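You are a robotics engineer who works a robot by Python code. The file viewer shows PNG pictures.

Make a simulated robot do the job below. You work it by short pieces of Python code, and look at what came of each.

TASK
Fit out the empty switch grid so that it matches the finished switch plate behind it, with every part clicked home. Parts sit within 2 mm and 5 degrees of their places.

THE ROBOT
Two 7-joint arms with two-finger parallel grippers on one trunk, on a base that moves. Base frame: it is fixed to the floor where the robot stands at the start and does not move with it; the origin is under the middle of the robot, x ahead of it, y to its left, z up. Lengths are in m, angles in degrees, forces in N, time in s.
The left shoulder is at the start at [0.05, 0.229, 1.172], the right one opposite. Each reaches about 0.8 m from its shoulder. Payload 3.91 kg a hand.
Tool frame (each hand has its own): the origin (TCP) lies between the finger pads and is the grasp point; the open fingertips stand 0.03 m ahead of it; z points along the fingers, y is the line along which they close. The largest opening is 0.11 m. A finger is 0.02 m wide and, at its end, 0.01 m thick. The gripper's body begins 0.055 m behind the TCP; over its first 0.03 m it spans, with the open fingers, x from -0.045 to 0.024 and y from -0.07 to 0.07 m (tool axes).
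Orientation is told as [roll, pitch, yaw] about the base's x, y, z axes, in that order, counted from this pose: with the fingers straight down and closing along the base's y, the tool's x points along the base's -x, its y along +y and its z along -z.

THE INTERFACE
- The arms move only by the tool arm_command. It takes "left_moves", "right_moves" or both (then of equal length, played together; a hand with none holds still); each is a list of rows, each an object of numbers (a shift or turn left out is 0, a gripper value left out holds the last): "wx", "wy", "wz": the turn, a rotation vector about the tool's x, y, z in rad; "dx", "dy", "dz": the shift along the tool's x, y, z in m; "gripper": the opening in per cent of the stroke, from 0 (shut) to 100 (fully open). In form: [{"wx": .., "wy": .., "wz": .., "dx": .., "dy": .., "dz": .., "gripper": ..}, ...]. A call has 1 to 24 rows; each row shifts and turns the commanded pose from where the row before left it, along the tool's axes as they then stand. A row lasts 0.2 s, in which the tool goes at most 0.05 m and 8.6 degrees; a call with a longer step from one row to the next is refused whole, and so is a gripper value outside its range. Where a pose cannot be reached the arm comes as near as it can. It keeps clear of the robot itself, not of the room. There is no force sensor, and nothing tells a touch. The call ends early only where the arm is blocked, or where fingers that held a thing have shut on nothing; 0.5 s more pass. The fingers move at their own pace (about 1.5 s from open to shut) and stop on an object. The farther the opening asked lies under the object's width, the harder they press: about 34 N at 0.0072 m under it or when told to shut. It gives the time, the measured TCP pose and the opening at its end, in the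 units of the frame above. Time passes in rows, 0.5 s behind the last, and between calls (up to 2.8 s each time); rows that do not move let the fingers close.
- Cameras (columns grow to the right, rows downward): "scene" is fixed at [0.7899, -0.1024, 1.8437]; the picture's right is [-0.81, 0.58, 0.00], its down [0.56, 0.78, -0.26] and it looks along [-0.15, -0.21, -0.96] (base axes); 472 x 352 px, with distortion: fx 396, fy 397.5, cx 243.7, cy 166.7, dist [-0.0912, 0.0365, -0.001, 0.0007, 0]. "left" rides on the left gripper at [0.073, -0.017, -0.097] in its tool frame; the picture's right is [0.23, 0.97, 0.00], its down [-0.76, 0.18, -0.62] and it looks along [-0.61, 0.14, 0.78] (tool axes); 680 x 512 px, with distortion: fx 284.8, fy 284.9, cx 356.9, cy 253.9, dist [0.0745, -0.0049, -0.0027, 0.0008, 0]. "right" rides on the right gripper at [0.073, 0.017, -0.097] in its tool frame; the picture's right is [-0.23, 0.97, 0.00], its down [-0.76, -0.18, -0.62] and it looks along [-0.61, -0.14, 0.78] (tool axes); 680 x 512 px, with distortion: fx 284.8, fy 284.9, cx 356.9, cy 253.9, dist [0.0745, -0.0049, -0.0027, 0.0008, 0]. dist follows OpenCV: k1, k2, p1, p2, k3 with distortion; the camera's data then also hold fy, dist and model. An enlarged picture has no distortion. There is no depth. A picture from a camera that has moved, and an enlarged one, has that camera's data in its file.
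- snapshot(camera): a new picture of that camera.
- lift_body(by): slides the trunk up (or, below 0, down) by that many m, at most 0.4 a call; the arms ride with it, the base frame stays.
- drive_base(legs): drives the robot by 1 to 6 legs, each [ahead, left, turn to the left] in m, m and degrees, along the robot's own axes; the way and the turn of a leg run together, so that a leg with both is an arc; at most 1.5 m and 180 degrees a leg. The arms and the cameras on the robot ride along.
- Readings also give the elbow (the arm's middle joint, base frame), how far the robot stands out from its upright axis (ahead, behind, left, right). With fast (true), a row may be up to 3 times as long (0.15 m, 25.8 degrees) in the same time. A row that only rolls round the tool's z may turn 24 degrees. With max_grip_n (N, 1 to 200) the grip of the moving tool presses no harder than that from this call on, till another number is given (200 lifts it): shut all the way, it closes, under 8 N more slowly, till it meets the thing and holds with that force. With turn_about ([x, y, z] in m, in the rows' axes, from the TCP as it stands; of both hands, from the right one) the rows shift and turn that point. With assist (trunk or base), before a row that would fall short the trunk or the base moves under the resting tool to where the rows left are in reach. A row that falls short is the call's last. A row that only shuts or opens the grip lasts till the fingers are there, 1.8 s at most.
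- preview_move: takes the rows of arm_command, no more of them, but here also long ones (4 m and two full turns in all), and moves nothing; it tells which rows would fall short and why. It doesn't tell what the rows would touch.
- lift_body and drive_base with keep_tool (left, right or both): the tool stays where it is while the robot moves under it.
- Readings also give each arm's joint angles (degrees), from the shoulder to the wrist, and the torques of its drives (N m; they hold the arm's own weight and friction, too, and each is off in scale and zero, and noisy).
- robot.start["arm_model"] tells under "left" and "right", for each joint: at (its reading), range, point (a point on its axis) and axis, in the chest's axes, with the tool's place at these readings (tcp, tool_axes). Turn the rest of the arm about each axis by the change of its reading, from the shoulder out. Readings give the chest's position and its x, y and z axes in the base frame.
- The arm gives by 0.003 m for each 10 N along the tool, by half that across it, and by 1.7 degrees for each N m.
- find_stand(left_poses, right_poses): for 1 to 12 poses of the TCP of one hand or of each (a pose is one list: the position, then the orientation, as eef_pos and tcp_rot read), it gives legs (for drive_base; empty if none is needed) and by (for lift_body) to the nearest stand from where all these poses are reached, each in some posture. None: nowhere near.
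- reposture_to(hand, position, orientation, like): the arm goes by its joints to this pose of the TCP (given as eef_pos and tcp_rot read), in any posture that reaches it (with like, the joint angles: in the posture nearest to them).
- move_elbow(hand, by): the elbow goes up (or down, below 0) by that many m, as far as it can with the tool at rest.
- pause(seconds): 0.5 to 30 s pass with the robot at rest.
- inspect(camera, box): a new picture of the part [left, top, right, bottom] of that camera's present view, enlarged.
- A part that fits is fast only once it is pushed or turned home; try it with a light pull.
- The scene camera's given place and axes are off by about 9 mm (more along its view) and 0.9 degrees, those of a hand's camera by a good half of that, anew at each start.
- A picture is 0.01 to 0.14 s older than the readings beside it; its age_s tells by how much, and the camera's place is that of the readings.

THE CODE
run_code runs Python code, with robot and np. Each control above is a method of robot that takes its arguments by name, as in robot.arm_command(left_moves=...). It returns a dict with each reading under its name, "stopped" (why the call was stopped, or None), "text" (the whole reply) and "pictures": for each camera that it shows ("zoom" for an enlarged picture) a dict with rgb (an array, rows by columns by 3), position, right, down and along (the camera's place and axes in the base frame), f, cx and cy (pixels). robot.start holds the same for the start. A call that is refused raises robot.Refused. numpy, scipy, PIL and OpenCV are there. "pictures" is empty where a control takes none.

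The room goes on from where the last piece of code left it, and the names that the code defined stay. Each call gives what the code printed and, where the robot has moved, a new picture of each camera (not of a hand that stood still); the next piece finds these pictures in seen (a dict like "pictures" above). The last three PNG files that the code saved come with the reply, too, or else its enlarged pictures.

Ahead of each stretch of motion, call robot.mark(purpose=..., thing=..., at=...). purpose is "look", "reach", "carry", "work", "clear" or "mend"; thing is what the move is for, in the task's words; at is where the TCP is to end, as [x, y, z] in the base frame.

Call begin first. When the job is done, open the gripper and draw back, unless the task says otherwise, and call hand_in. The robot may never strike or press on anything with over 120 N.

Request:
begin()

```text
The code runs in /workdir/runs/start0.
time_s: 0.0
left_eef_pos: [0.4545, -0.0189, 1.1985]
left_tcp_rot: [0.0, -0.1, 0.0]
left_gripper_width: 0.1104
left_joint angles: [115.7, 6.3, -86.0, 70.7, -67.5, 104.2, -111.8]
left_joint torques: [13.06, 2.44, 5.51, -2.08, 0.06, 0.02, 0.05]
left_elbow: [0.3295, 0.2439, 1.309]
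right_eef_pos: [0.2887, -0.3003, 1.1709]
right_tcp_rot: [0.0, 0.0, -0.1]
right_gripper_width: 0.11
right_joint angles: [-1.2, 116.1, 31.2, 126.1, -51.5, 95.8, -134.1]
right_joint torques: [2.99, 6.67, 3.23, -2.72, -0.03, -0.01, 0.0]
right_elbow: [0.0719, -0.5017, 1.316]
trunk travel left (down, up): [-0.392, 0.111]
robot x, y, heading: [0.0027, -0.0004, 0.0]
stands out: [0.499, 0.295, 0.305, 0.576]
chest position: [-0.0004, -0.0004, 1.1712]
chest axes: [[1.0, 0.0, 0.0], [0.0, 1.0, 0.0], [0.0, 0.0, 1.0]]
at 0 s; pictures: scene, right, left
```

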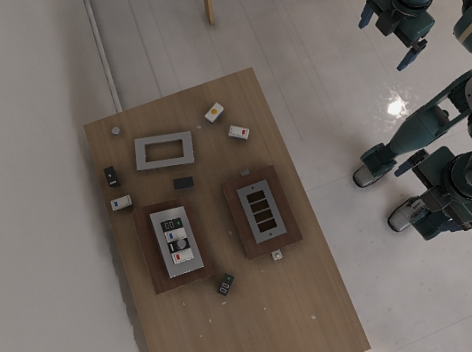

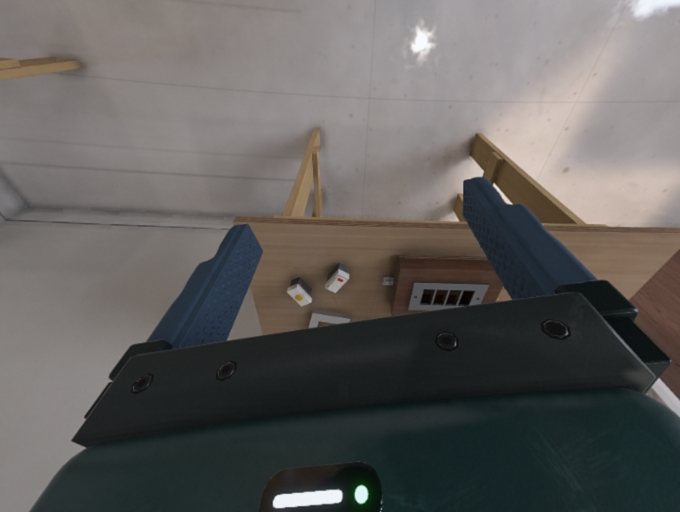

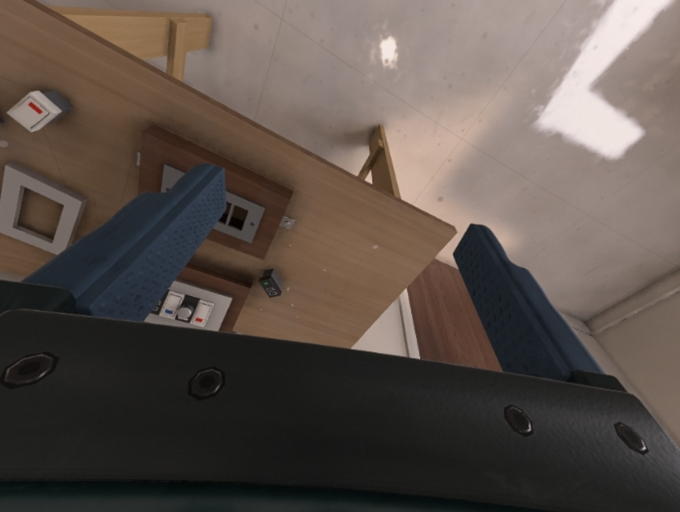

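```python
print(robot.start.keys())
print(robot.start['text'])
print(robot.start['arm_model'])
for k,p in robot.start['pictures'].items():
    print(k,{a:(b if a!='rgb' else b.shape) for a,b in p.items()})
from PIL import Image
r=robot.inspect(camera='scene',box=[80,60,330,310])
z=r['pictures']['zoom']; print({a:(b if a!='rgb' else b.shape) for a,b in z.items()})
r2=robot.inspect(camera='scene',box=[135,195,225,285])
r3=robot.inspect(camera='scene',box=[215,165,310,260])
```

```text
dict_keys(['stopped', 'text', 'time_s', 'left_eef_pos', 'left_tcp_rot', 'left_gripper_width', 'left_joint angles', 'left_joint torques', 'left_elbow', 'right_eef_pos', 'right_tcp_rot', 'right_gripper_width', 'right_joint angles', 'right_joint torques', 'right_elbow', 'trunk travel left (down, up)', 'robot x, y, heading', 'stands out', 'chest position', 'chest axes', 'pictures', 'arm_model'])
time_s: 0.0
left_eef_pos: [0.4545, -0.0189, 1.1985]
left_tcp_rot: [0.0, -0.1, 0.0]
left_gripper_width: 0.1104
left_joint angles: [115.7, 6.3, -86.0, 70.7, -67.5, 104.2, -111.8]
left_joint torques: [13.06, 2.44, 5.51, -2.08, 0.06, 0.02, 0.05]
left_elbow: [0.3295, 0.2439, 1.309]
right_eef_pos: [0.2887, -0.3003, 1.1709]
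right_tcp_rot: [0.0, 0.0, -0.1]
right_gripper_width: 0.11
right_joint angles: [-1.2, 116.1, 31.2, 126.1, -51.5, 95.8, -134.1]
right_joint torques: [2.99, 6.67, 3.23, -2.72, -0.03, -0.01, 0.0]
right_elbow: [0.0719, -0.5017, 1.316]
trunk travel left (down, up): [-0.392, 0.111]
robot x, y, heading: [0.0027, -0.0004, 0.0]
stands out: [0.499, 0.295, 0.305, 0.576]
chest position: [-0.0004, -0.0004, 1.1712]
chest axes: [[1.0, 0.0, 0.0], [0.0, 1.0, 0.0], [0.0, 0.0, 1.0]]
{'left': {'at': [115.67, 6.26, -86.05, 70.71, -67.54, 104.19, -111.81], 'range': [[-66.0, 170.0], [-23.0, 147.0], [-147.0, 147.0], [2.0, 144.0], [-164.0, 164.0], [-115.0, 115.0], [-172.0, 172.0]], 'point': [[0.05, 0.1646, 0.0], [0.05, 0.229, 0.0], [0.1333, 0.2391, 0.04], [0.3291, 0.243, 0.1357], [0.3802, 0.1652, 0.1666], [0.4537, -0.0184, 0.2167], [0.4537, -0.0184, 0.1617]], 'axis': [[0.0, -1.0, 0.0], [-0.4332, 0.0, 0.9013], [-0.8959, -0.1091, -0.4306], [0.4389, -0.0685, -0.8959], [-0.3604, 0.8999, -0.2454], [0.9283, 0.3718, 0.0], [-0.0001, 0.0002, 1.0]], 'slides': [False, False, False, False, False, False, False], 'tcp': [0.4537, -0.0184, 0.0267], 'tool_axes': [[-1.0, -0.0003, -0.0001], [-0.0003, 1.0, -0.0002], [0.0001, -0.0002, -1.0]]}, 'right': {'at': [-1.23, 116.12, 31.25, 126.12, -51.51, 95.8, -134.08], 'range': [[-66.0, 170.0], [-23.0, 147.0], [-147.0, 147.0], [2.0, 144.0], [-164.0, 164.0], [-115.0, 115.0], [-172.0, 172.0]], 'point': [[0.05, -0.1646, 0.0], [0.05, -0.229, 0.0], [0.0509, -0.3125, 0.0409], [0.0702, -0.5028, 0.1454], [0.1471, -0.4461, 0.1675], [0.2885, -0.3005, 0.1883], [0.2885, -0.3004, 0.1333]], 'axis': [[0.0, -1.0, 0.0], [-0.9998, 0.0, 0.0215], [0.0095, -0.8979, 0.4401], [-0.5021, 0.3764, 0.7786], [0.6929, 0.7138, 0.1018], [-0.7175, 0.6965, -0.0001], [0.0006, 0.0004, -1.0]], 'slides': [False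, False, False, False, False, False, False], 'tcp': [0.2886, -0.3004, -0.0017], 'tool_axes': [[-1.0, 0.0012, -0.0006], [0.0012, 1.0, 0.0004], [0.0006, 0.0004, -1.0]]}}
scene {'position': array([ 0.7899, -0.1024,  1.8437]), 'right': array([-0.8115,  0.5844,  0.    ]), 'down': array([ 0.5637,  0.7827, -0.264 ]), 'along': array([-0.1543, -0.2142, -0.9645]), 'f': 396.0, 'cx': 243.7, 'cy': 166.7, 'fy': 397.5, 'dist': array([-0.0912,  0.0365, -0.001 ,  0.0007,  0.    ]), 'model': 'radial', 'age_s': 0.038, 'rgb': (352, 472, 3)}
right {'position': array([ 0.2153, -0.2834,  1.2671]), 'right': array([2.279e-01, 9.737e-01, 6.000e-04]), 'down': array([ 0.7608, -0.1785,  0.6239]), 'along': array([ 0.6076, -0.1417, -0.7816]), 'f': 284.8, 'cx': 356.9, 'cy': 253.9, 'fy': 284.9, 'dist': array([ 0.0745, -0.0049, -0.0027,  0.0008,  0.    ]), 'model': 'radial', 'age_s': 0.047, 'rgb': (512, 680, 3)}
left {'position': array([ 0.3801, -0.0362,  1.2946]), 'right': array([-2.275e-01,  9.738e-01, -5.000e-04]), 'down': array([0.7615, 0.1782, 0.6231]), 'along': array([ 0.6069,  0.1414, -0.7821]), 'f': 284.8, 'cx': 356.9, 'cy': 253.9, 'fy': 284.9, 'dist': array([ 0.0745, -0.0049, -0.0027,  0.0008,  0.    ]), 'model': 'radial', 'age_s': 0.021, 'rgb': (512, 680, 3)}
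{'position': array([ 0.7899, -0.1024,  1.8437]), 'right': array([-0.8115,  0.5844,  0.    ]), 'down': array([ 0.5637,  0.7827, -0.264 ]), 'along': array([-0.1543, -0.2142, -0.9645]), 'f': 544.2, 'cx': 291.3, 'cy': 148.9, 'age_s': 0.038, 'rgb': (351, 472, 3)}
at 0 s; pictures: 002_zoom.png, 003_zoom.png, 004_zoom.png
```

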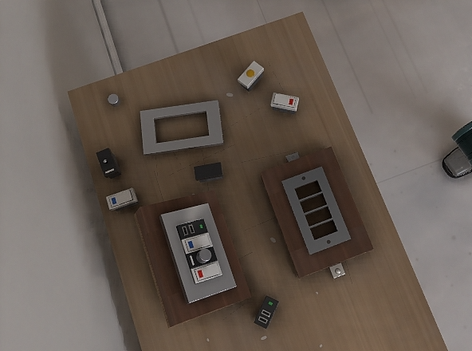

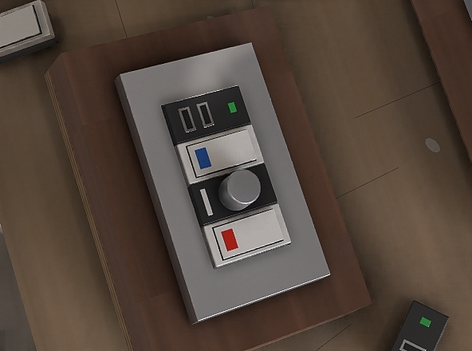

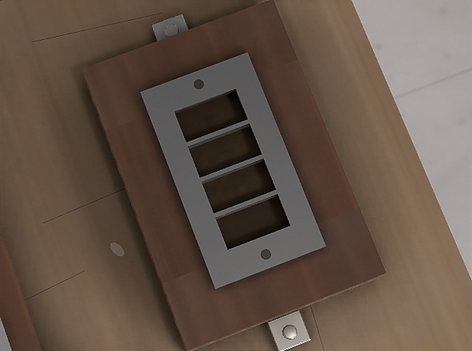

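```python
import cv2
Z={}
def zoom(cam,box,name=None):
    r=robot.inspect(camera=cam,box=[int(b) for b in box]); z=r['pictures']['zoom']
    if name: Z[name]=z
    return z
def mont(zs,fn,cols=2,s=1.5):
    ims=[cv2.resize(z['rgb'] if isinstance(z,dict) else z,None,fx=s,fy=s,interpolation=cv2.INTER_CUBIC) for z in zs]
    h=max(i.shape[0] for i in ims); w=max(i.shape[1] for i in ims)
    rows=(len(ims)+cols-1)//cols
    M=np.zeros((rows*h,cols*w,3),np.uint8)
    for k,i in enumerate(ims):
        M[(k//cols)*h:(k//cols)*h+i.shape[0],(k%cols)*w:(k%cols)*w+i.shape[1]]=i
    Image.fromarray(M).save(fn)
a=zoom('scene',[185,90,265,150],'s_ry')
b=zoom('scene',[80,157,160,217],'s_db')
c=zoom('scene',[125,125,205,185],'s_frame')
d=zoom('scene',[80,105,160,165],'s_knob')
e=zoom('scene',[145,155,225,215],'s_blank')
f=zoom('scene',[190,255,270,315],'s_usb')
g=zoom('scene',[130,197,230,287],'s_model')
h=zoom('scene',[215,165,310,265],'s_grid')
mont([a,b,c,d],'m1.png'); mont([e,f,g,h],'m2.png')
for k,z in Z.items(): print(k,z['f'],z['cx'],z['cy'],z['rgb'].shape)
```

```text
s_ry 2310.2 345.5 447.9 (351, 472, 3)
s_db 2265.7 953.1 57.1 (351, 472, 3)
s_frame 2303.3 697.1 243.5 (351, 472, 3)
s_knob 2265.7 953.1 358.8 (351, 472, 3)
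s_blank 2306.7 579.9 67.9 (351, 472, 3)
s_usb 2256.7 315.4 -504.2 (351, 472, 3)
s_model 1515.4 483.4 -115.7 (351, 472, 3)
s_grid 1382.4 169.6 5.8 (351, 472, 3)
at 0 s; pictures: m1.png, m2.png
```

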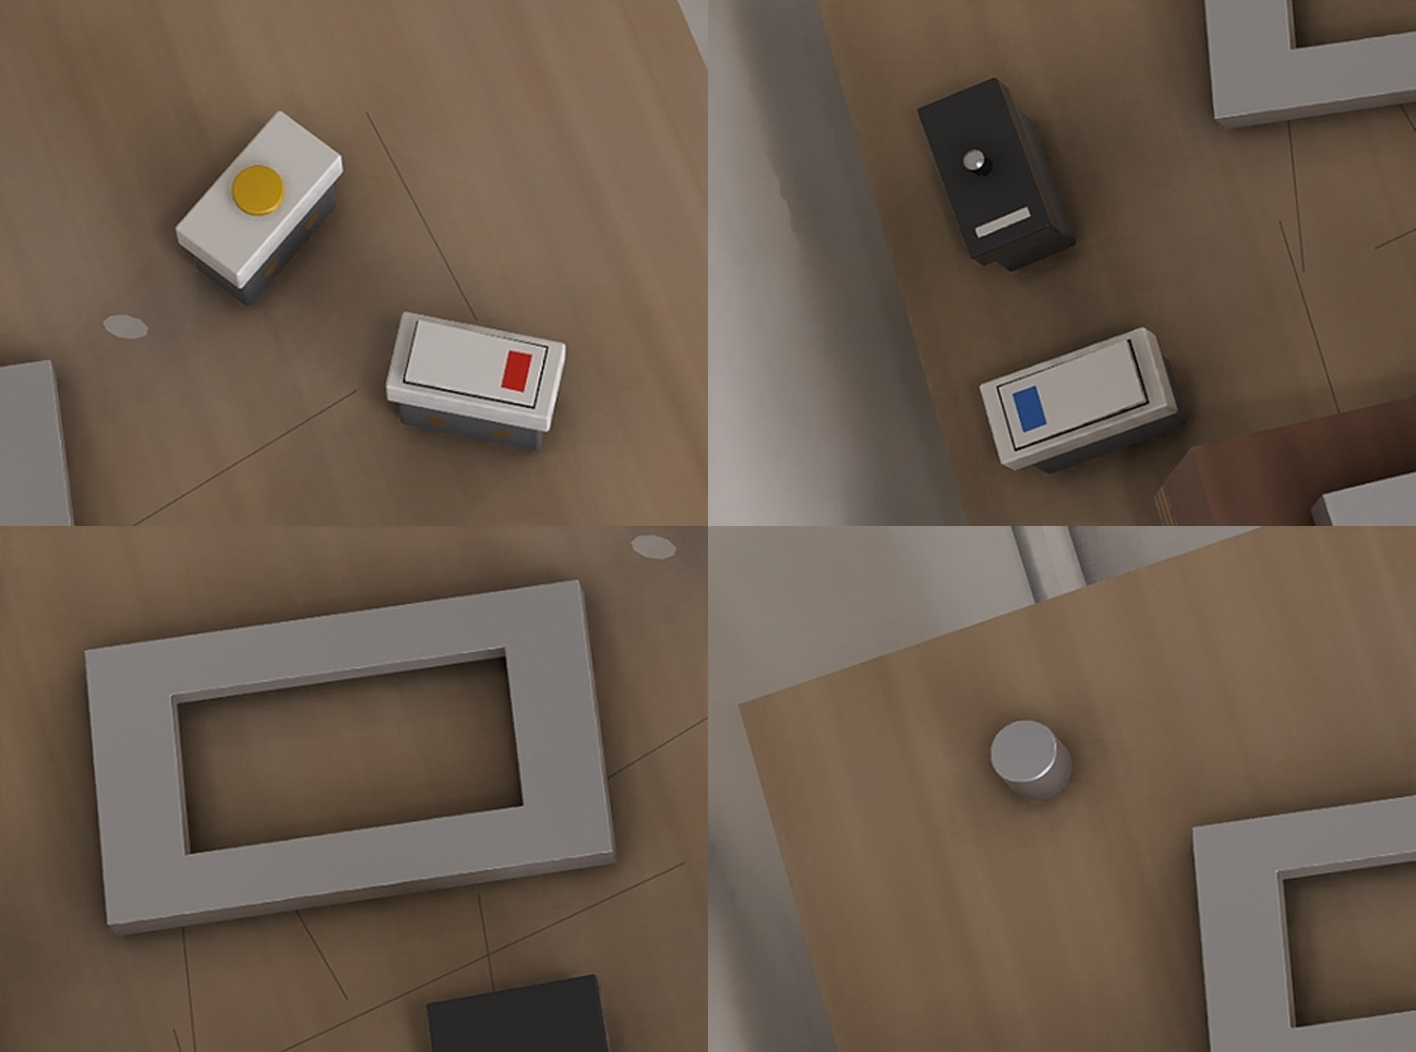

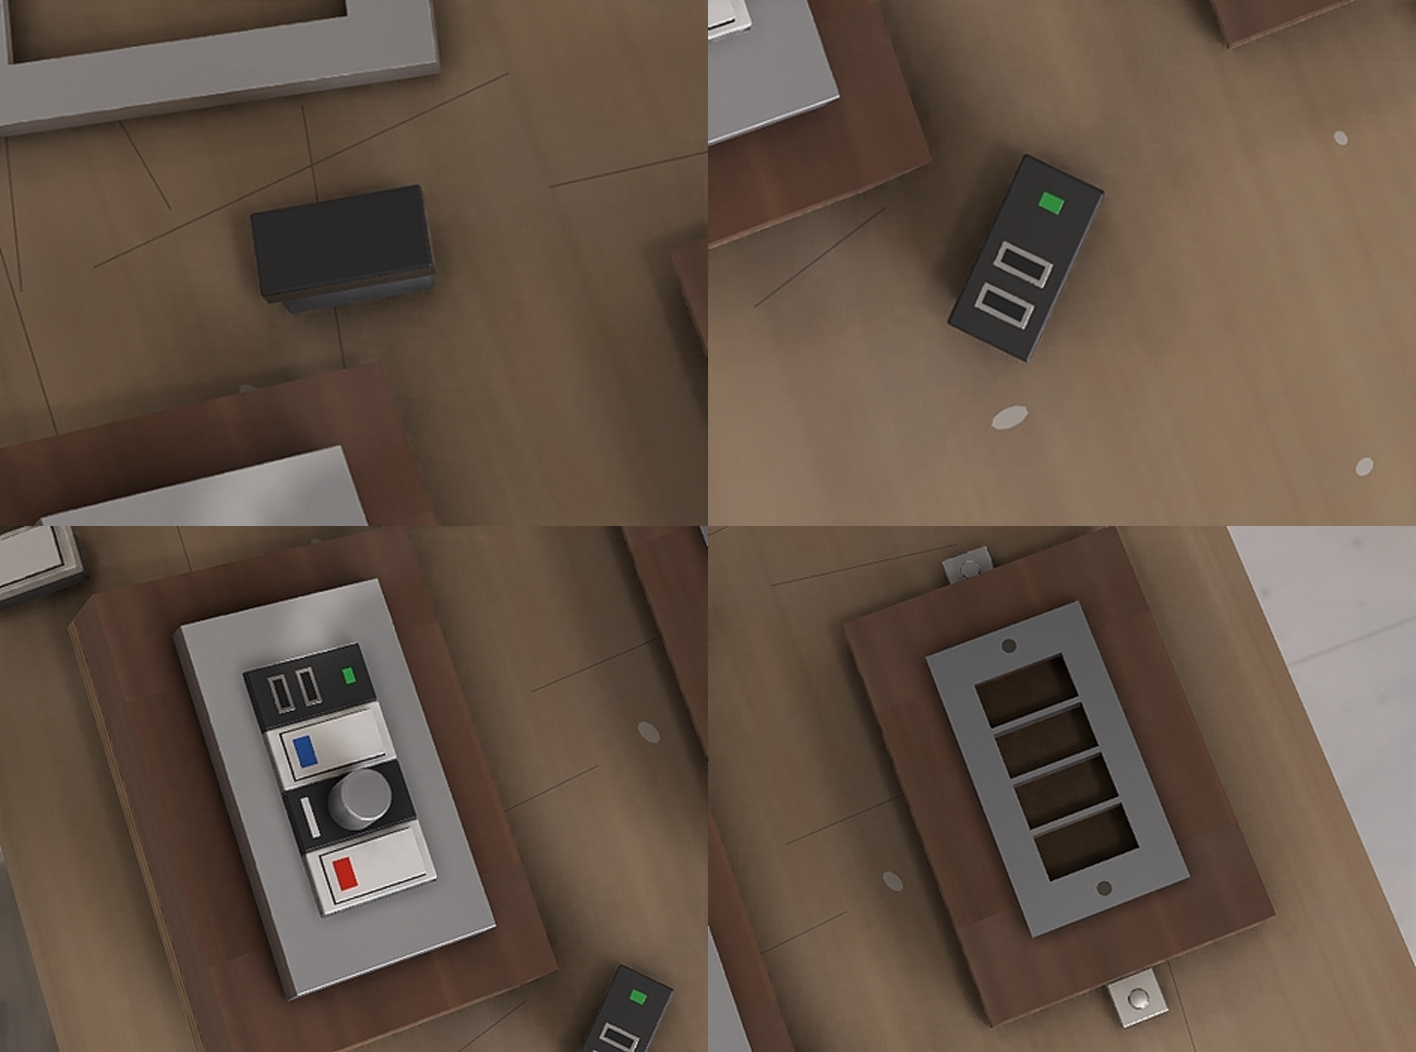

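```python
a=zoom('right',[270,240,390,330],'r_ry')
b=zoom('right',[380,240,510,330],'r_grid')
c=zoom('left',[0,70,120,160],'l_red')
d=zoom('left',[0,150,140,265],'l_frame')
e=zoom('left',[130,120,310,270],'l_grid')
f=zoom('left',[135,255,255,345],'l_model')
g=zoom('left',[205,190,345,305],'l_usb')
mont([a,b,c,d],'m1.png',s=1); mont([e,f,g],'m2.png',s=1)
for k,z in Z.items(): print(k,z['f'],z['cx'],z['cy'],z['rgb'].shape)
```

```text
s_ry 2310.2 345.5 447.9 (351, 472, 3)
s_db 2265.7 953.1 57.1 (351, 472, 3)
s_frame 2303.3 697.1 243.5 (351, 472, 3)
s_knob 2265.7 953.1 358.8 (351, 472, 3)
s_blank 2306.7 579.9 67.9 (351, 472, 3)
s_usb 2256.7 315.4 -504.2 (351, 472, 3)
s_model 1515.4 483.4 -115.7 (351, 472, 3)
s_grid 1382.4 169.6 5.8 (351, 472, 3)
r_ry 1621.8 491.7 80.1 (513, 680, 3)
r_grid 1527.1 -123.4 90.6 (513, 680, 3)
l_red 1692.4 1963.8 1017.0 (513, 680, 3)
l_frame 1329.9 1543.1 461.1 (513, 680, 3)
l_grid 993.2 800.7 457.1 (513, 680, 3)
l_model 1646.4 1248.0 -6.8 (513, 680, 3)
l_usb 1275.6 700.3 284.4 (513, 680, 3)
at 0 s; pictures: m1.png, m2.png
```

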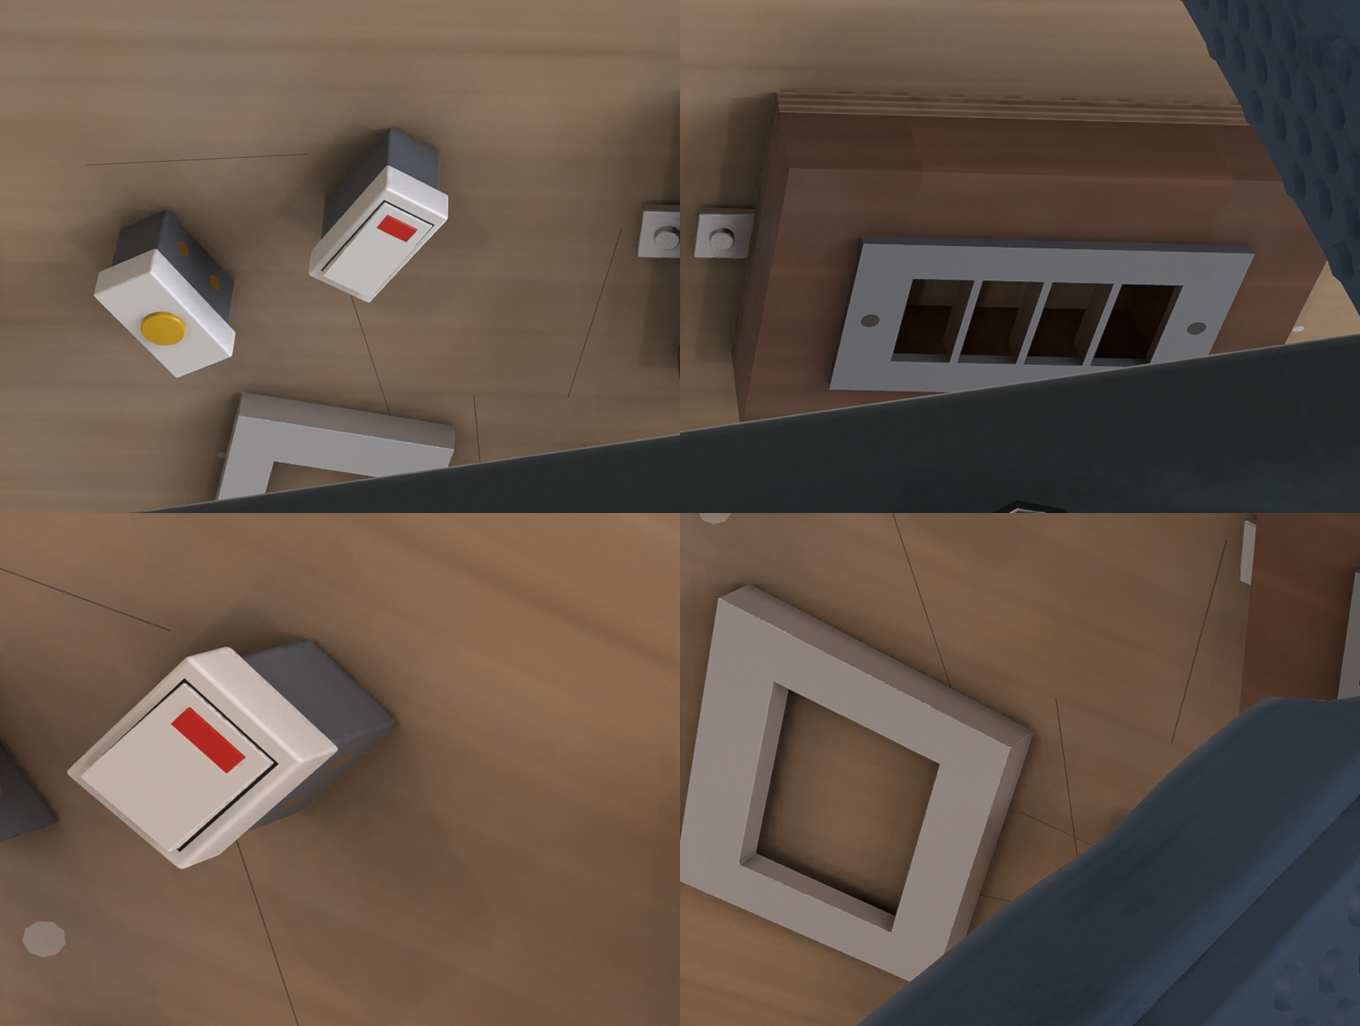

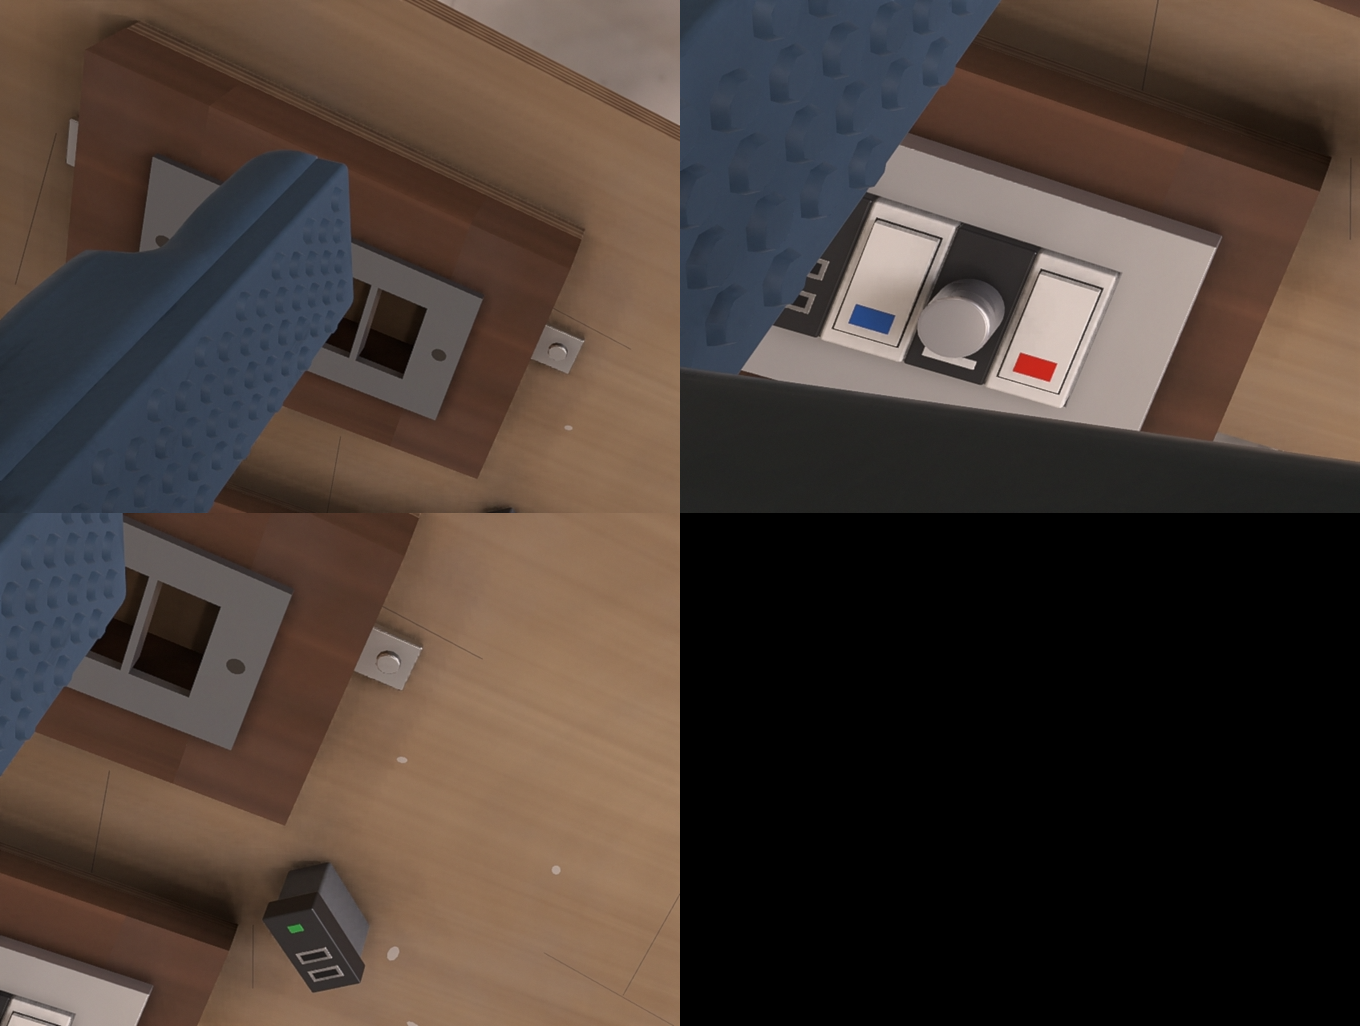

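```python
from scipy.spatial.transform import Rotation as Rot
from scipy.optimize import least_squares
np.set_printoptions(precision=4,suppress=True,linewidth=160)
def ray(z,u,v):
    d=z['right']*(u-z['cx'])/z['f']+z['down']*(v-z['cy'])/z['f']+z['along']
    return np.array(z['position']),d/np.linalg.norm(d)
def tri(obs):
    A=np.zeros((3,3));b=np.zeros(3);rs=[ray(Z[n] if isinstance(n,str) else n,u,v) for n,u,v in obs]
    for o,d in rs:
        M=np.eye(3)-np.outer(d,d);A+=M;b+=M@o
    p=np.linalg.solve(A,b)
    return p,[round(1000*np.linalg.norm(np.cross(p-o,d)),1) for o,d in rs]
def onz(n,u,v,h):
    o,d=ray(Z[n] if isinstance(n,str) else n,u,v); return o+d*(h-o[2])/d[2]
def S(n,u,v,ox=0,oy=0): return (n,(u-ox+.5)/1.5-.5,(v-oy+.5)/1.5-.5)
C0={
'A':[S('s_grid',926,657,708,526),('r_grid',150,389)],
'B':[S('s_grid',1079,601,708,526),('r_grid',183,245),('l_grid',153,157)],
'C':[S('s_grid',1189,876,708,526),('r_grid',573,254),('l_grid',482,298)],
'D':[S('s_grid',1032,936,708,526),('l_grid',436,420)],
'S1':[S('s_grid',1008.5,646,708,526),('r_grid',190,320)],
'S2':[S('s_grid',1104,888,708,526),('r_grid',516,328),('l_grid',438,355)],
'T1':[S('s_grid',969,569,708,526),('r_grid',41,239)],
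'T2':[S('s_grid',1139,998,708,526),('l_grid',557,352)],
'red':[S('s_ry',516,371),('r_ry',397,228),('l_red',208,740-513)],
'yel':[S('s_ry',257,189),('r_ry',163,329)],
'spot':[S('s_ry',125,326),('l_red',44,938-513)],
'scr':[S('s_ry',366,112),('r_ry',307,154),('l_red',171,631-513)],
'green':[S('s_usb',1051,203,708,0),('l_usb',295,929-513)],
'spot2':[S('s_usb',1009,417,708,0),('l_usb',393,953-513)],
'spot3':[S('s_usb',1364,466,708,0),('l_usb',556,870-513)],
'spot4':[S('s_usb',1340,138,708,0),('l_usb',402,760-513)],
'fr1':[S('s_frame',579,580,0,526),('r_ry',237,415),('l_frame',40,599-513)],
'fr2':[S('s_frame',613,852,0,526),('r_ry',453,449),('l_frame',331,747-513)],
'mred':[S('s_model',344,873,0,526),('l_model',354,367)],
'mblue':[S('s_model',304,751,0,526),('l_model',192,320)],
'mc':[S('s_model',495,926,0,526),('l_model',536,248)],
}
for k,o in C0.items(): print(k,*tri(o))
```

```text
A [ 0.685  -0.2816  0.8775] [np.float64(3.2), np.float64(3.2)]
B [ 0.6067 -0.2635  0.8813] [np.float64(7.0), np.float64(1.0), np.float64(6.4)]
C [ 0.6455 -0.1277  0.878 ] [np.float64(4.6), np.float64(2.0), np.float64(3.3)]
D [ 0.7204 -0.1469  0.8816] [np.float64(3.6), np.float64(3.6)]
S1 [ 0.65   -0.2628  0.8773] [np.float64(3.0), np.float64(3.0)]
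S2 [ 0.6809 -0.1467  0.8792] [np.float64(5.1), np.float64(1.6), np.float64(3.6)]
T1 [ 0.6367 -0.3129  0.836 ] [np.float64(2.9), np.float64(2.9)]
T2 [ 0.6936 -0.0955  0.8388] [np.float64(3.3), np.float64(3.3)]
red [ 0.5751 -0.4002  0.8744] [np.float64(8.6), np.float64(0.4), np.float64(8.9)]
yel [ 0.6088 -0.4926  0.8681] [np.float64(3.5), np.float64(3.5)]
spot [ 0.6569 -0.4943  0.8387] [np.float64(9.1), np.float64(9.1)]
scr [ 0.5675 -0.4602  0.837 ] [np.float64(39.5), np.float64(26.9), np.float64(14.2)]
green [ 0.8234 -0.12    0.8754] [np.float64(3.7), np.float64(3.7)]
spot2 [ 0.8679 -0.0794  0.8387] [np.float64(3.0), np.float64(3.0)]
spot3 [ 0.795  -0.0091  0.8366] [np.float64(1.7), np.float64(1.7)]
spot4 [ 0.7471 -0.0859  0.8348] [np.float64(3.0), np.float64(3.0)]
fr1 [ 0.6836 -0.4953  0.8492] [np.float64(9.3), np.float64(1.4), np.float64(8.6)]
fr2 [ 0.7247 -0.4173  0.8482] [np.float64(8.7), np.float64(1.4), np.float64(7.8)]
mred [ 0.8866 -0.2252  0.9362] [np.float64(5.2), np.float64(5.2)]
mblue [ 0.8731 -0.2742  0.9364] [np.float64(5.7), np.float64(5.7)]
mc [ 0.8528 -0.1763  0.9016] [np.float64(4.5), np.float64(4.5)]
at 0 s; pictures: none, as the robot has not moved
```

```python
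def undist(p,u,v):
    K=np.array([[p['f'],0,p['cx']],[0,p['fy'],p['cy']],[0,0,1]])
    x=cv2.undistortPoints(np.array([[[u,v]]],float),K,np.array(p['dist']))[0,0]
    d=p['right']*x[0]+p['down']*x[1]+p['along']; return np.array(p['position']),d/np.linalg.norm(d)
def onz_raw(p,u,v,h):
    o,d=undist(p,u,v); return o+d*(h-o[2])/d[2]
P0=robot.start['pictures']
for n,(u,v) in dict(c1=(252,67),c2=(84,125),e1=(370,348),e2=(148,350)).items(): print(n,onz_raw(P0['scene'],u,v,0.836))
print('left corner',onz_raw(P0['left'],456,230,0.836))
print('legs',onz_raw(P0['right'],316,129,0),onz_raw(P0['right'],477,134,0),onz_raw(P0['left'],378,126,0),onz_raw(P0['right'],78,63,0),onz_raw(P0['right'],457,197,0))
def rect(n,pts,h,ox=0,oy=0):
    P=np.array([onz(*S(n,u,v,ox,oy),h) for u,v in pts]); 
    print(P.mean(0),[round(1000*np.linalg.norm(P[i]-P[(i+1)%4]),1) for i in range(4)],[round(np.degrees(np.arctan2(*(P[(i+1)%4]-P[i])[[1,0]])),1) for i in range(4)])
    return P
print('red');rect('s_ry',[(402,312),(567,342),(552,416),(386,385)],.872)
print('yel');rect('s_ry',[(279,110),(343,157),(240,277),(176,229)],.872)
print('dim');rect('s_db',[(917,109),(997,77),(1051,224),(971,256)],.872,708,0)
print('blue');rect('s_db',[(979,384),(1145,326),(1168,403),(1002,462)],.872,708,0)
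print('usb');rect('s_usb',[(1025,154),(1104,191),(1027,361),(948,322)],.872,708,0)
print('blank');rect('s_blank',[(250,214),(421,184),(432,262),(261,294)],.872)
print('frame');rect('s_frame',[(85,651),(579,580),(613,852),(108,925)],.848,0,526)
print('frame in');rect('s_frame',[(171,695),(505,648),(524,804),(186,855)],.848,0,526)
print('grid');rect('s_grid',[(926,657),(1079,601),(1189,876),(1032,936)],.879,708,526)
print('grid in');rect('s_grid',[(975,685),(1061,652),(1139,847),(1051,881)],.879,708,526)
print('knob',onz(*S('s_knob',1023,750,708,526),.855))
```

```text
c1 [ 0.4382 -0.5504  0.836 ]
c2 [ 0.9172 -0.6802  0.836 ]
e1 [0.6457 0.2162 0.836 ]
e2 [ 1.0799 -0.0921  0.836 ]
left corner [0.6362 0.2179 0.836 ]
legs [ 0.5144 -0.5277  0.    ] [0.6922 0.1209 0.    ] [0.6921 0.1275 0.    ] [ 0.143 -1.275  0.   ] [0.9679 0.0404 0.    ]
red
[ 0.5889 -0.4028  0.872 ] [np.float64(50.3), np.float64(23.8), np.float64(50.3), np.float64(23.6)] [np.float64(133.3), np.float64(43.3), np.float64(-46.9), np.float64(-136.9)]
yel
[ 0.6102 -0.4857  0.872 ] [np.float64(25.0), np.float64(49.4), np.float64(25.0), np.float64(49.3)] [np.float64(106.1), np.float64(16.3), np.float64(-74.0), np.float64(-163.7)]
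dim
[ 0.9246 -0.497   0.872 ] [np.float64(24.8), np.float64(48.9), np.float64(24.5), np.float64(48.8)] [np.float64(167.5), np.float64(78.1), np.float64(-12.7), np.float64(-101.5)]
blue
[ 0.9382 -0.4232  0.872 ] [np.float64(49.8), np.float64(24.1), np.float64(49.5), np.float64(24.3)] [np.float64(164.3), np.float64(74.6), np.float64(-15.5), np.float64(-104.9)]
usb
[ 0.8379 -0.1088  0.872 ] [np.float64(24.1), np.float64(49.3), np.float64(24.0), np.float64(48.9)] [np.float64(120.0), np.float64(29.3), np.float64(-60.8), np.float64(-150.6)]
blank
[ 0.7819 -0.3742  0.872 ] [np.float64(49.9), np.float64(23.4), np.float64(49.6), np.float64(24.0)] [np.float64(154.5), np.float64(64.0), np.float64(-24.8), np.float64(-115.5)]
frame
[ 0.7762 -0.4829  0.848 ] [np.float64(151.4), np.float64(87.7), np.float64(151.5), np.float64(87.3)] [np.float64(153.0), np.float64(63.0), np.float64(-27.2), np.float64(-117.1)]
frame in
[ 0.7761 -0.483   0.848 ] [np.float64(101.9), np.float64(50.2), np.float64(101.9), np.float64(51.1)] [np.float64(152.8), np.float64(63.1), np.float64(-26.8), np.float64(-116.9)]
grid
[ 0.6654 -0.2006  0.879 ] [np.float64(78.0), np.float64(139.3), np.float64(77.7), np.float64(139.4)] [np.float64(164.8), np.float64(74.8), np.float64(-15.2), np.float64(-105.1)]
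grid in
[ 0.6653 -0.2005  0.879 ] [np.float64(43.9), np.float64(98.6), np.float64(43.8), np.float64(98.3)] [np.float64(165.5), np.float64(75.0), np.float64(-14.9), np.float64(-105.0)]
knob [ 0.8527 -0.6055  0.855 ]
at 0 s; pictures: none, as the robot has not moved
```

```python
a=zoom('scene',[330,60,472,250]); b=zoom('right',[250,110,600,240]); c=zoom('left',[20,0,420,220])
mont([a,b,c],'m1.png',s=1)
U=np.array([np.cos(np.radians(-15)),np.sin(np.radians(-15)),0]);V=np.array([-U[1],U[0],0])
def uv(p): return np.array([p@U,p@V,p[2]])
for px in [(90,2),(122,110)]: print('wall',uv(onz_raw(P0['scene'],*px,0)))
for px in [(20,208),(225,216)]: print('wall r',uv(onz_raw(P0['right'],*px,0)))
poses=[[0.589,-0.403,0.895,0,0,-137],[0.9246,-0.497,0.895,0,0,168],[0.938,-0.423,0.895,0,0,75],[0.838,-0.109,0.895,0,0,119],[0.776,-0.483,0.87,0,0,153],[0.853,-0.606,0.875,0,0,150],[0.665,-0.2,0.91,0,0,75],[0.665,-0.2,0.99,0,0,75]]
print(robot.find_stand(right_poses=poses)['text'])
```

```text
wall [ 1.0795 -1.5642  0.    ]
wall [ 1.0832 -0.8633  0.    ]
wall r [ 1.0715 -1.7799  0.    ]
wall r [ 1.0687 -0.8616  0.    ]
legs: [[0.3, -0.225, 0.0], [0.0, 0.0, 60.0]]
by: -0.3
at 0 s; pictures: scene, m1.png
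```

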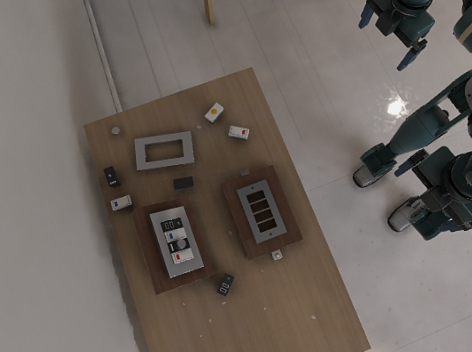

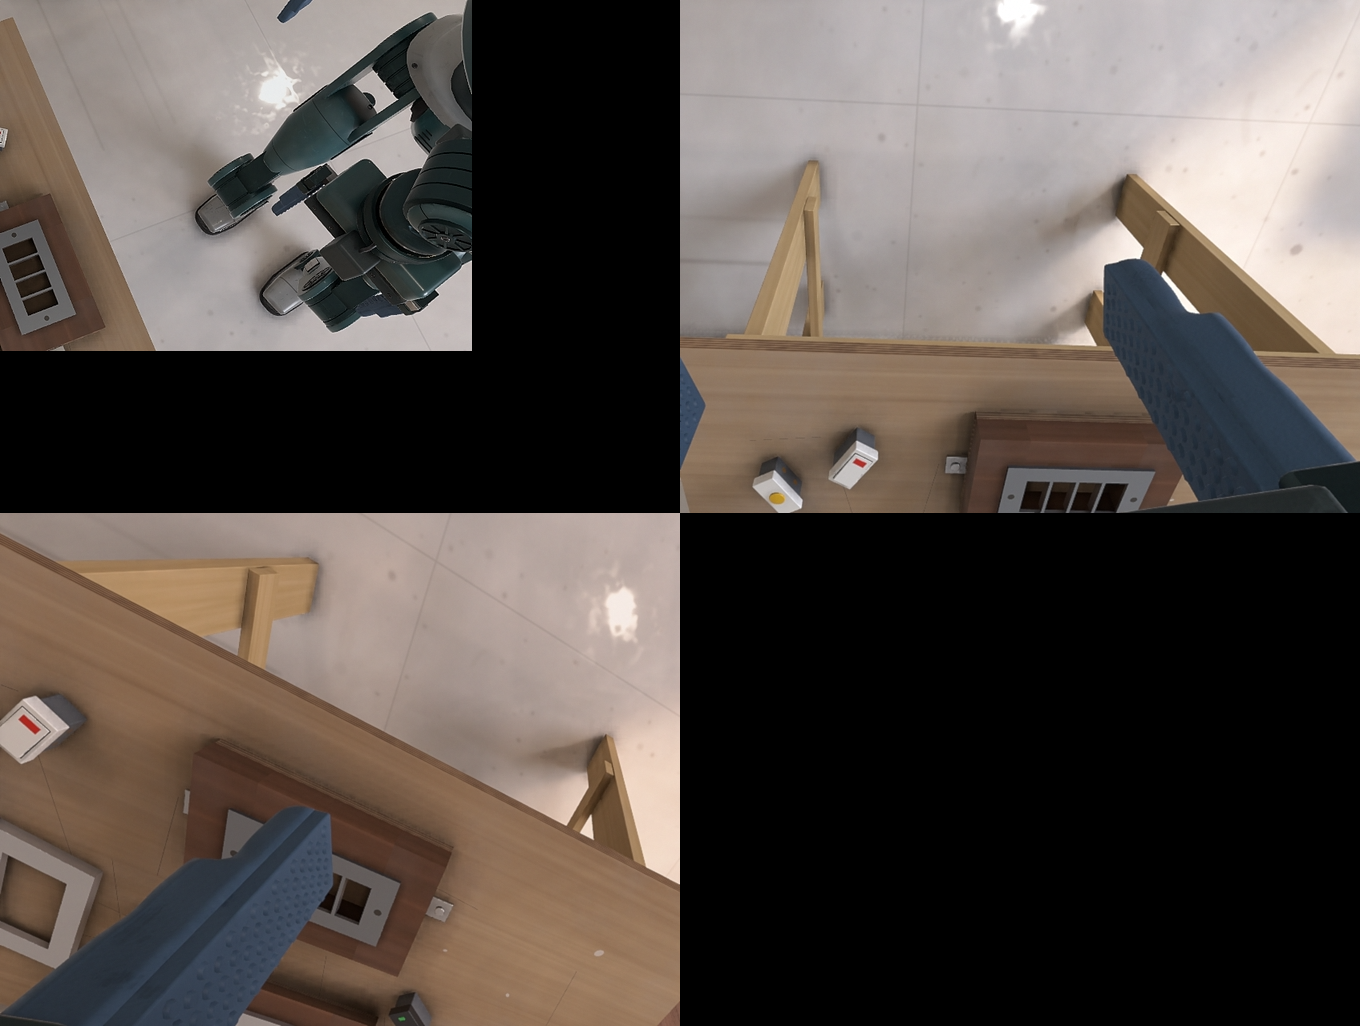

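```python
a=zoom('scene',[372,140,472,245],'s_lh'); b=zoom('scene',[350,0,450,80],'s_rh'); c=zoom('scene',[60,50,160,135],'s_wall'); d=zoom('right',[130,170,290,290],'r_wall'); e=zoom('left',[340,230,520,365],'l_wall'); f=zoom('scene',[392,0,472,130],'s_body')
mont([a,b,c,f],'m1.png',s=1.5); mont([d,e],'m2.png',s=1)
```

```text
at 0 s; pictures: m1.png, m2.png
```

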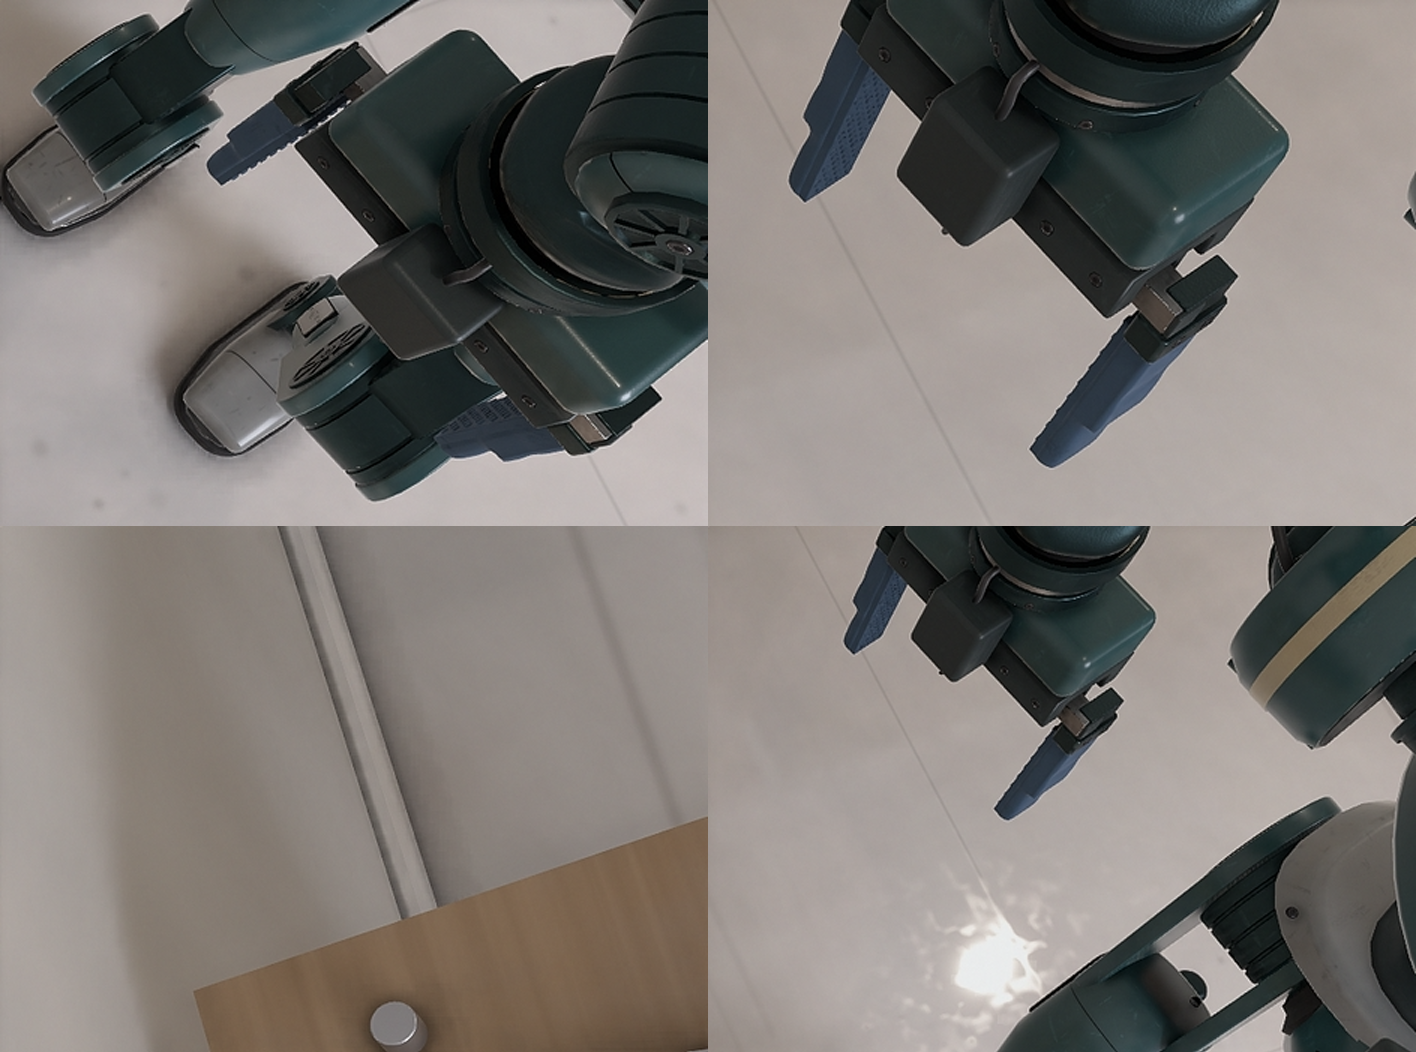

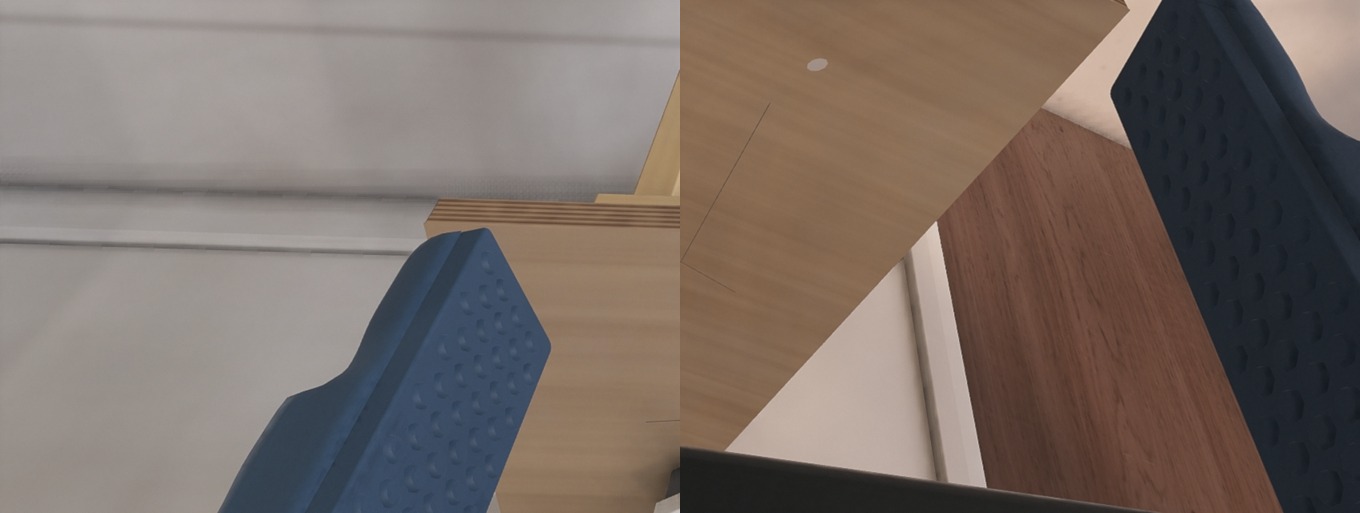

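```python
def camR(z):
    R=np.array([z['right'],z['down'],z['along']],float).T
    u_,_,vt=np.linalg.svd(R); return u_@vt
def corr(z,e):
    R=camR(z); q=dict(z); q['position']=np.array(z['position'])+R@e[:3]
    R2=R@Rot.from_rotvec(e[3:]).as_matrix(); q['right'],q['down'],q['along']=R2.T; return q
def proj(z,P):
    d=np.atleast_2d(P)-z['position']; w=d@z['along']
    return np.stack([z['cx']+z['f']*(d@z['right'])/w,z['cy']+z['f']*(d@z['down'])/w],1)
C1={k:v for k,v in C0.items() if k!='scr'}
C1['scrA']=[S('s_ry',366,112),('r_ry',87,165)]
C1['scrB']=[('r_ry',307,154),('l_red',171,631-513)]
C1['scrC']=[S('s_grid',771,585,708,526),('r_ry',569,397),('l_frame',492,742-513)]
C1['scrD']=[S('s_grid',958,545,708,526),('r_ry',622,228),('l_frame',546,541-513)]
C1['scrE']=[S('s_blank',508,73),('r_ry',474,396),('l_frame',376,699-513)]
names=list(C1); ci={'s':0,'r':1,'l':2}
X0=np.array([tri(C1[k])[0] for k in names])
tab=['spot','spot2','spot3','spot4','scrA','scrB','scrC','scrD','scrE']
def res(x):
    E=x[:18].reshape(3,6); X=x[19:].reshape(-1,3); r=[]
    for i,k in enumerate(names):
        for n,u,v in C1[k]: r+=list((proj(corr(Z[n],E[ci[n[0]]]),X[i])[0]-[u,v])/0.8)
        if k in tab: r.append((X[i,2]-x[18])/0.0003)
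    r+=list(E[0]/[.006,.006,.009,.01,.01,.01])+list(E[1]/[.003,.003,.004,.006,.006,.006])+list(E[2]/[.003,.003,.004,.006,.006,.006])
    return np.array(r)
s=least_squares(res,np.r_[np.zeros(18),.836,X0.ravel()],loss='soft_l1',x_scale=1e-3)
E0=s.x[:18].reshape(3,6); print(E0,s.x[18],np.abs(s.fun).max(),s.fun.std())
XB=dict(zip(names,s.x[19:].reshape(-1,3)))
for k in names: print(k,XB[k],uv(XB[k]))
def plane(z,a,b):
    o,d1=ray(z,*a);_,d2=ray(z,*b);n=np.cross(d1,d2);n/=np.linalg.norm(n);return n,n@o
zs=corr(Z['s_wall'],E0[0]);zr=corr(Z['r_wall'],E0[1])
for a,b,c,d in [((317,526),(438,907),(0,186),(436,198)),((279,526),(401,918),(0,242),(408,254))]:
    n1,k1=plane(zs,S('',*a,0,526)[1:],S('',*b,0,526)[1:]);n2,k2=plane(zr,c,d)
    for vv in (-1.3,-.9,-.2): print(uv(np.linalg.solve(np.array([n1,n2,V]),[k1,k2,vv])))
print('far corner',uv(onz(zs,*S('',194,991,0,526)[1:],s.x[18])))
zl=corr(Z['l_wall'],E0[2]); print('door foot',uv(onz(zl,363,108,0)),uv(onz(zl,450,150,0)))
```

```text
[[ 0.0013 -0.003  -0.0016  0.0035  0.0036  0.0047]
 [ 0.0004 -0.0003 -0.0044 -0.0022  0.0081 -0.0008]
 [-0.0008  0.0004  0.014  -0.0003 -0.0002 -0.0007]] 0.8420866970414241 3.4906442051539157 0.5115479082279963
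A [ 0.6783 -0.2791  0.8877] [ 0.7274 -0.094   0.8877]
B [ 0.604  -0.2589  0.8878] [ 0.6504 -0.0937  0.8878]
C [ 0.6407 -0.125   0.8871] [0.6512 0.0451 0.8871]
D [ 0.7154 -0.145   0.8873] [0.7285 0.0451 0.8873]
S1 [ 0.6436 -0.2604  0.8874] [ 0.6891 -0.085   0.8874]
S2 [ 0.6756 -0.1437  0.8876] [0.6897 0.036  0.8876]
T1 [ 0.6302 -0.3098  0.847 ] [ 0.6889 -0.1362  0.847 ]
T2 [ 0.6886 -0.0948  0.848 ] [0.6896 0.0867 0.848 ]
red [ 0.5735 -0.3946  0.8791] [ 0.6561 -0.2327  0.8791]
yel [ 0.6024 -0.4875  0.8788] [ 0.7081 -0.315   0.8788]
spot [ 0.6543 -0.4888  0.842 ] [ 0.7586 -0.3028  0.842 ]
green [ 0.8177 -0.1194  0.8783] [0.8208 0.0963 0.8783]
spot2 [ 0.8619 -0.0797  0.842 ] [0.8532 0.1461 0.842 ]
spot3 [ 0.7892 -0.0106  0.8421] [0.7651 0.1941 0.8421]
spot4 [ 0.7415 -0.0856  0.8421] [0.7384 0.1092 0.8421]
fr1 [ 0.681  -0.4888  0.8538] [ 0.7843 -0.2959  0.8538]
fr2 [ 0.7209 -0.4113  0.8538] [ 0.8028 -0.2107  0.8538]
mred [ 0.8818 -0.224   0.9351] [0.9097 0.0119 0.9351]
mblue [ 0.8686 -0.2724  0.9353] [ 0.9095 -0.0383  0.9353]
mc [ 0.8475 -0.1752  0.9026] [0.864  0.0501 0.9026]
scrA [ 0.5528 -0.5035  0.8422] [ 0.6643 -0.3433  0.8422]
scrB [ 0.5656 -0.4265  0.842 ] [ 0.6567 -0.2655  0.842 ]
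scrC [ 0.714  -0.3623  0.8421] [ 0.7834 -0.1652  0.8421]
scrD [ 0.6267 -0.3251  0.8421] [ 0.6895 -0.1518  0.8421]
scrE [ 0.7045 -0.3991  0.8421] [ 0.7838 -0.2032  0.8421]
[ 1.0638 -1.3     0.0137]
[ 1.0682 -0.9     0.0059]
[ 1.0757 -0.2    -0.0076]
[ 1.0782 -1.3     0.1079]
[ 1.0827 -0.9     0.103 ]
[ 1.0904 -0.2     0.0943]
far corner [ 1.0546 -0.4237  0.8421]
door foot [1.1037 0.9611 0.    ] [1.1075 1.1347 0.    ]
at 0 s; pictures: none, as the robot has not moved
```

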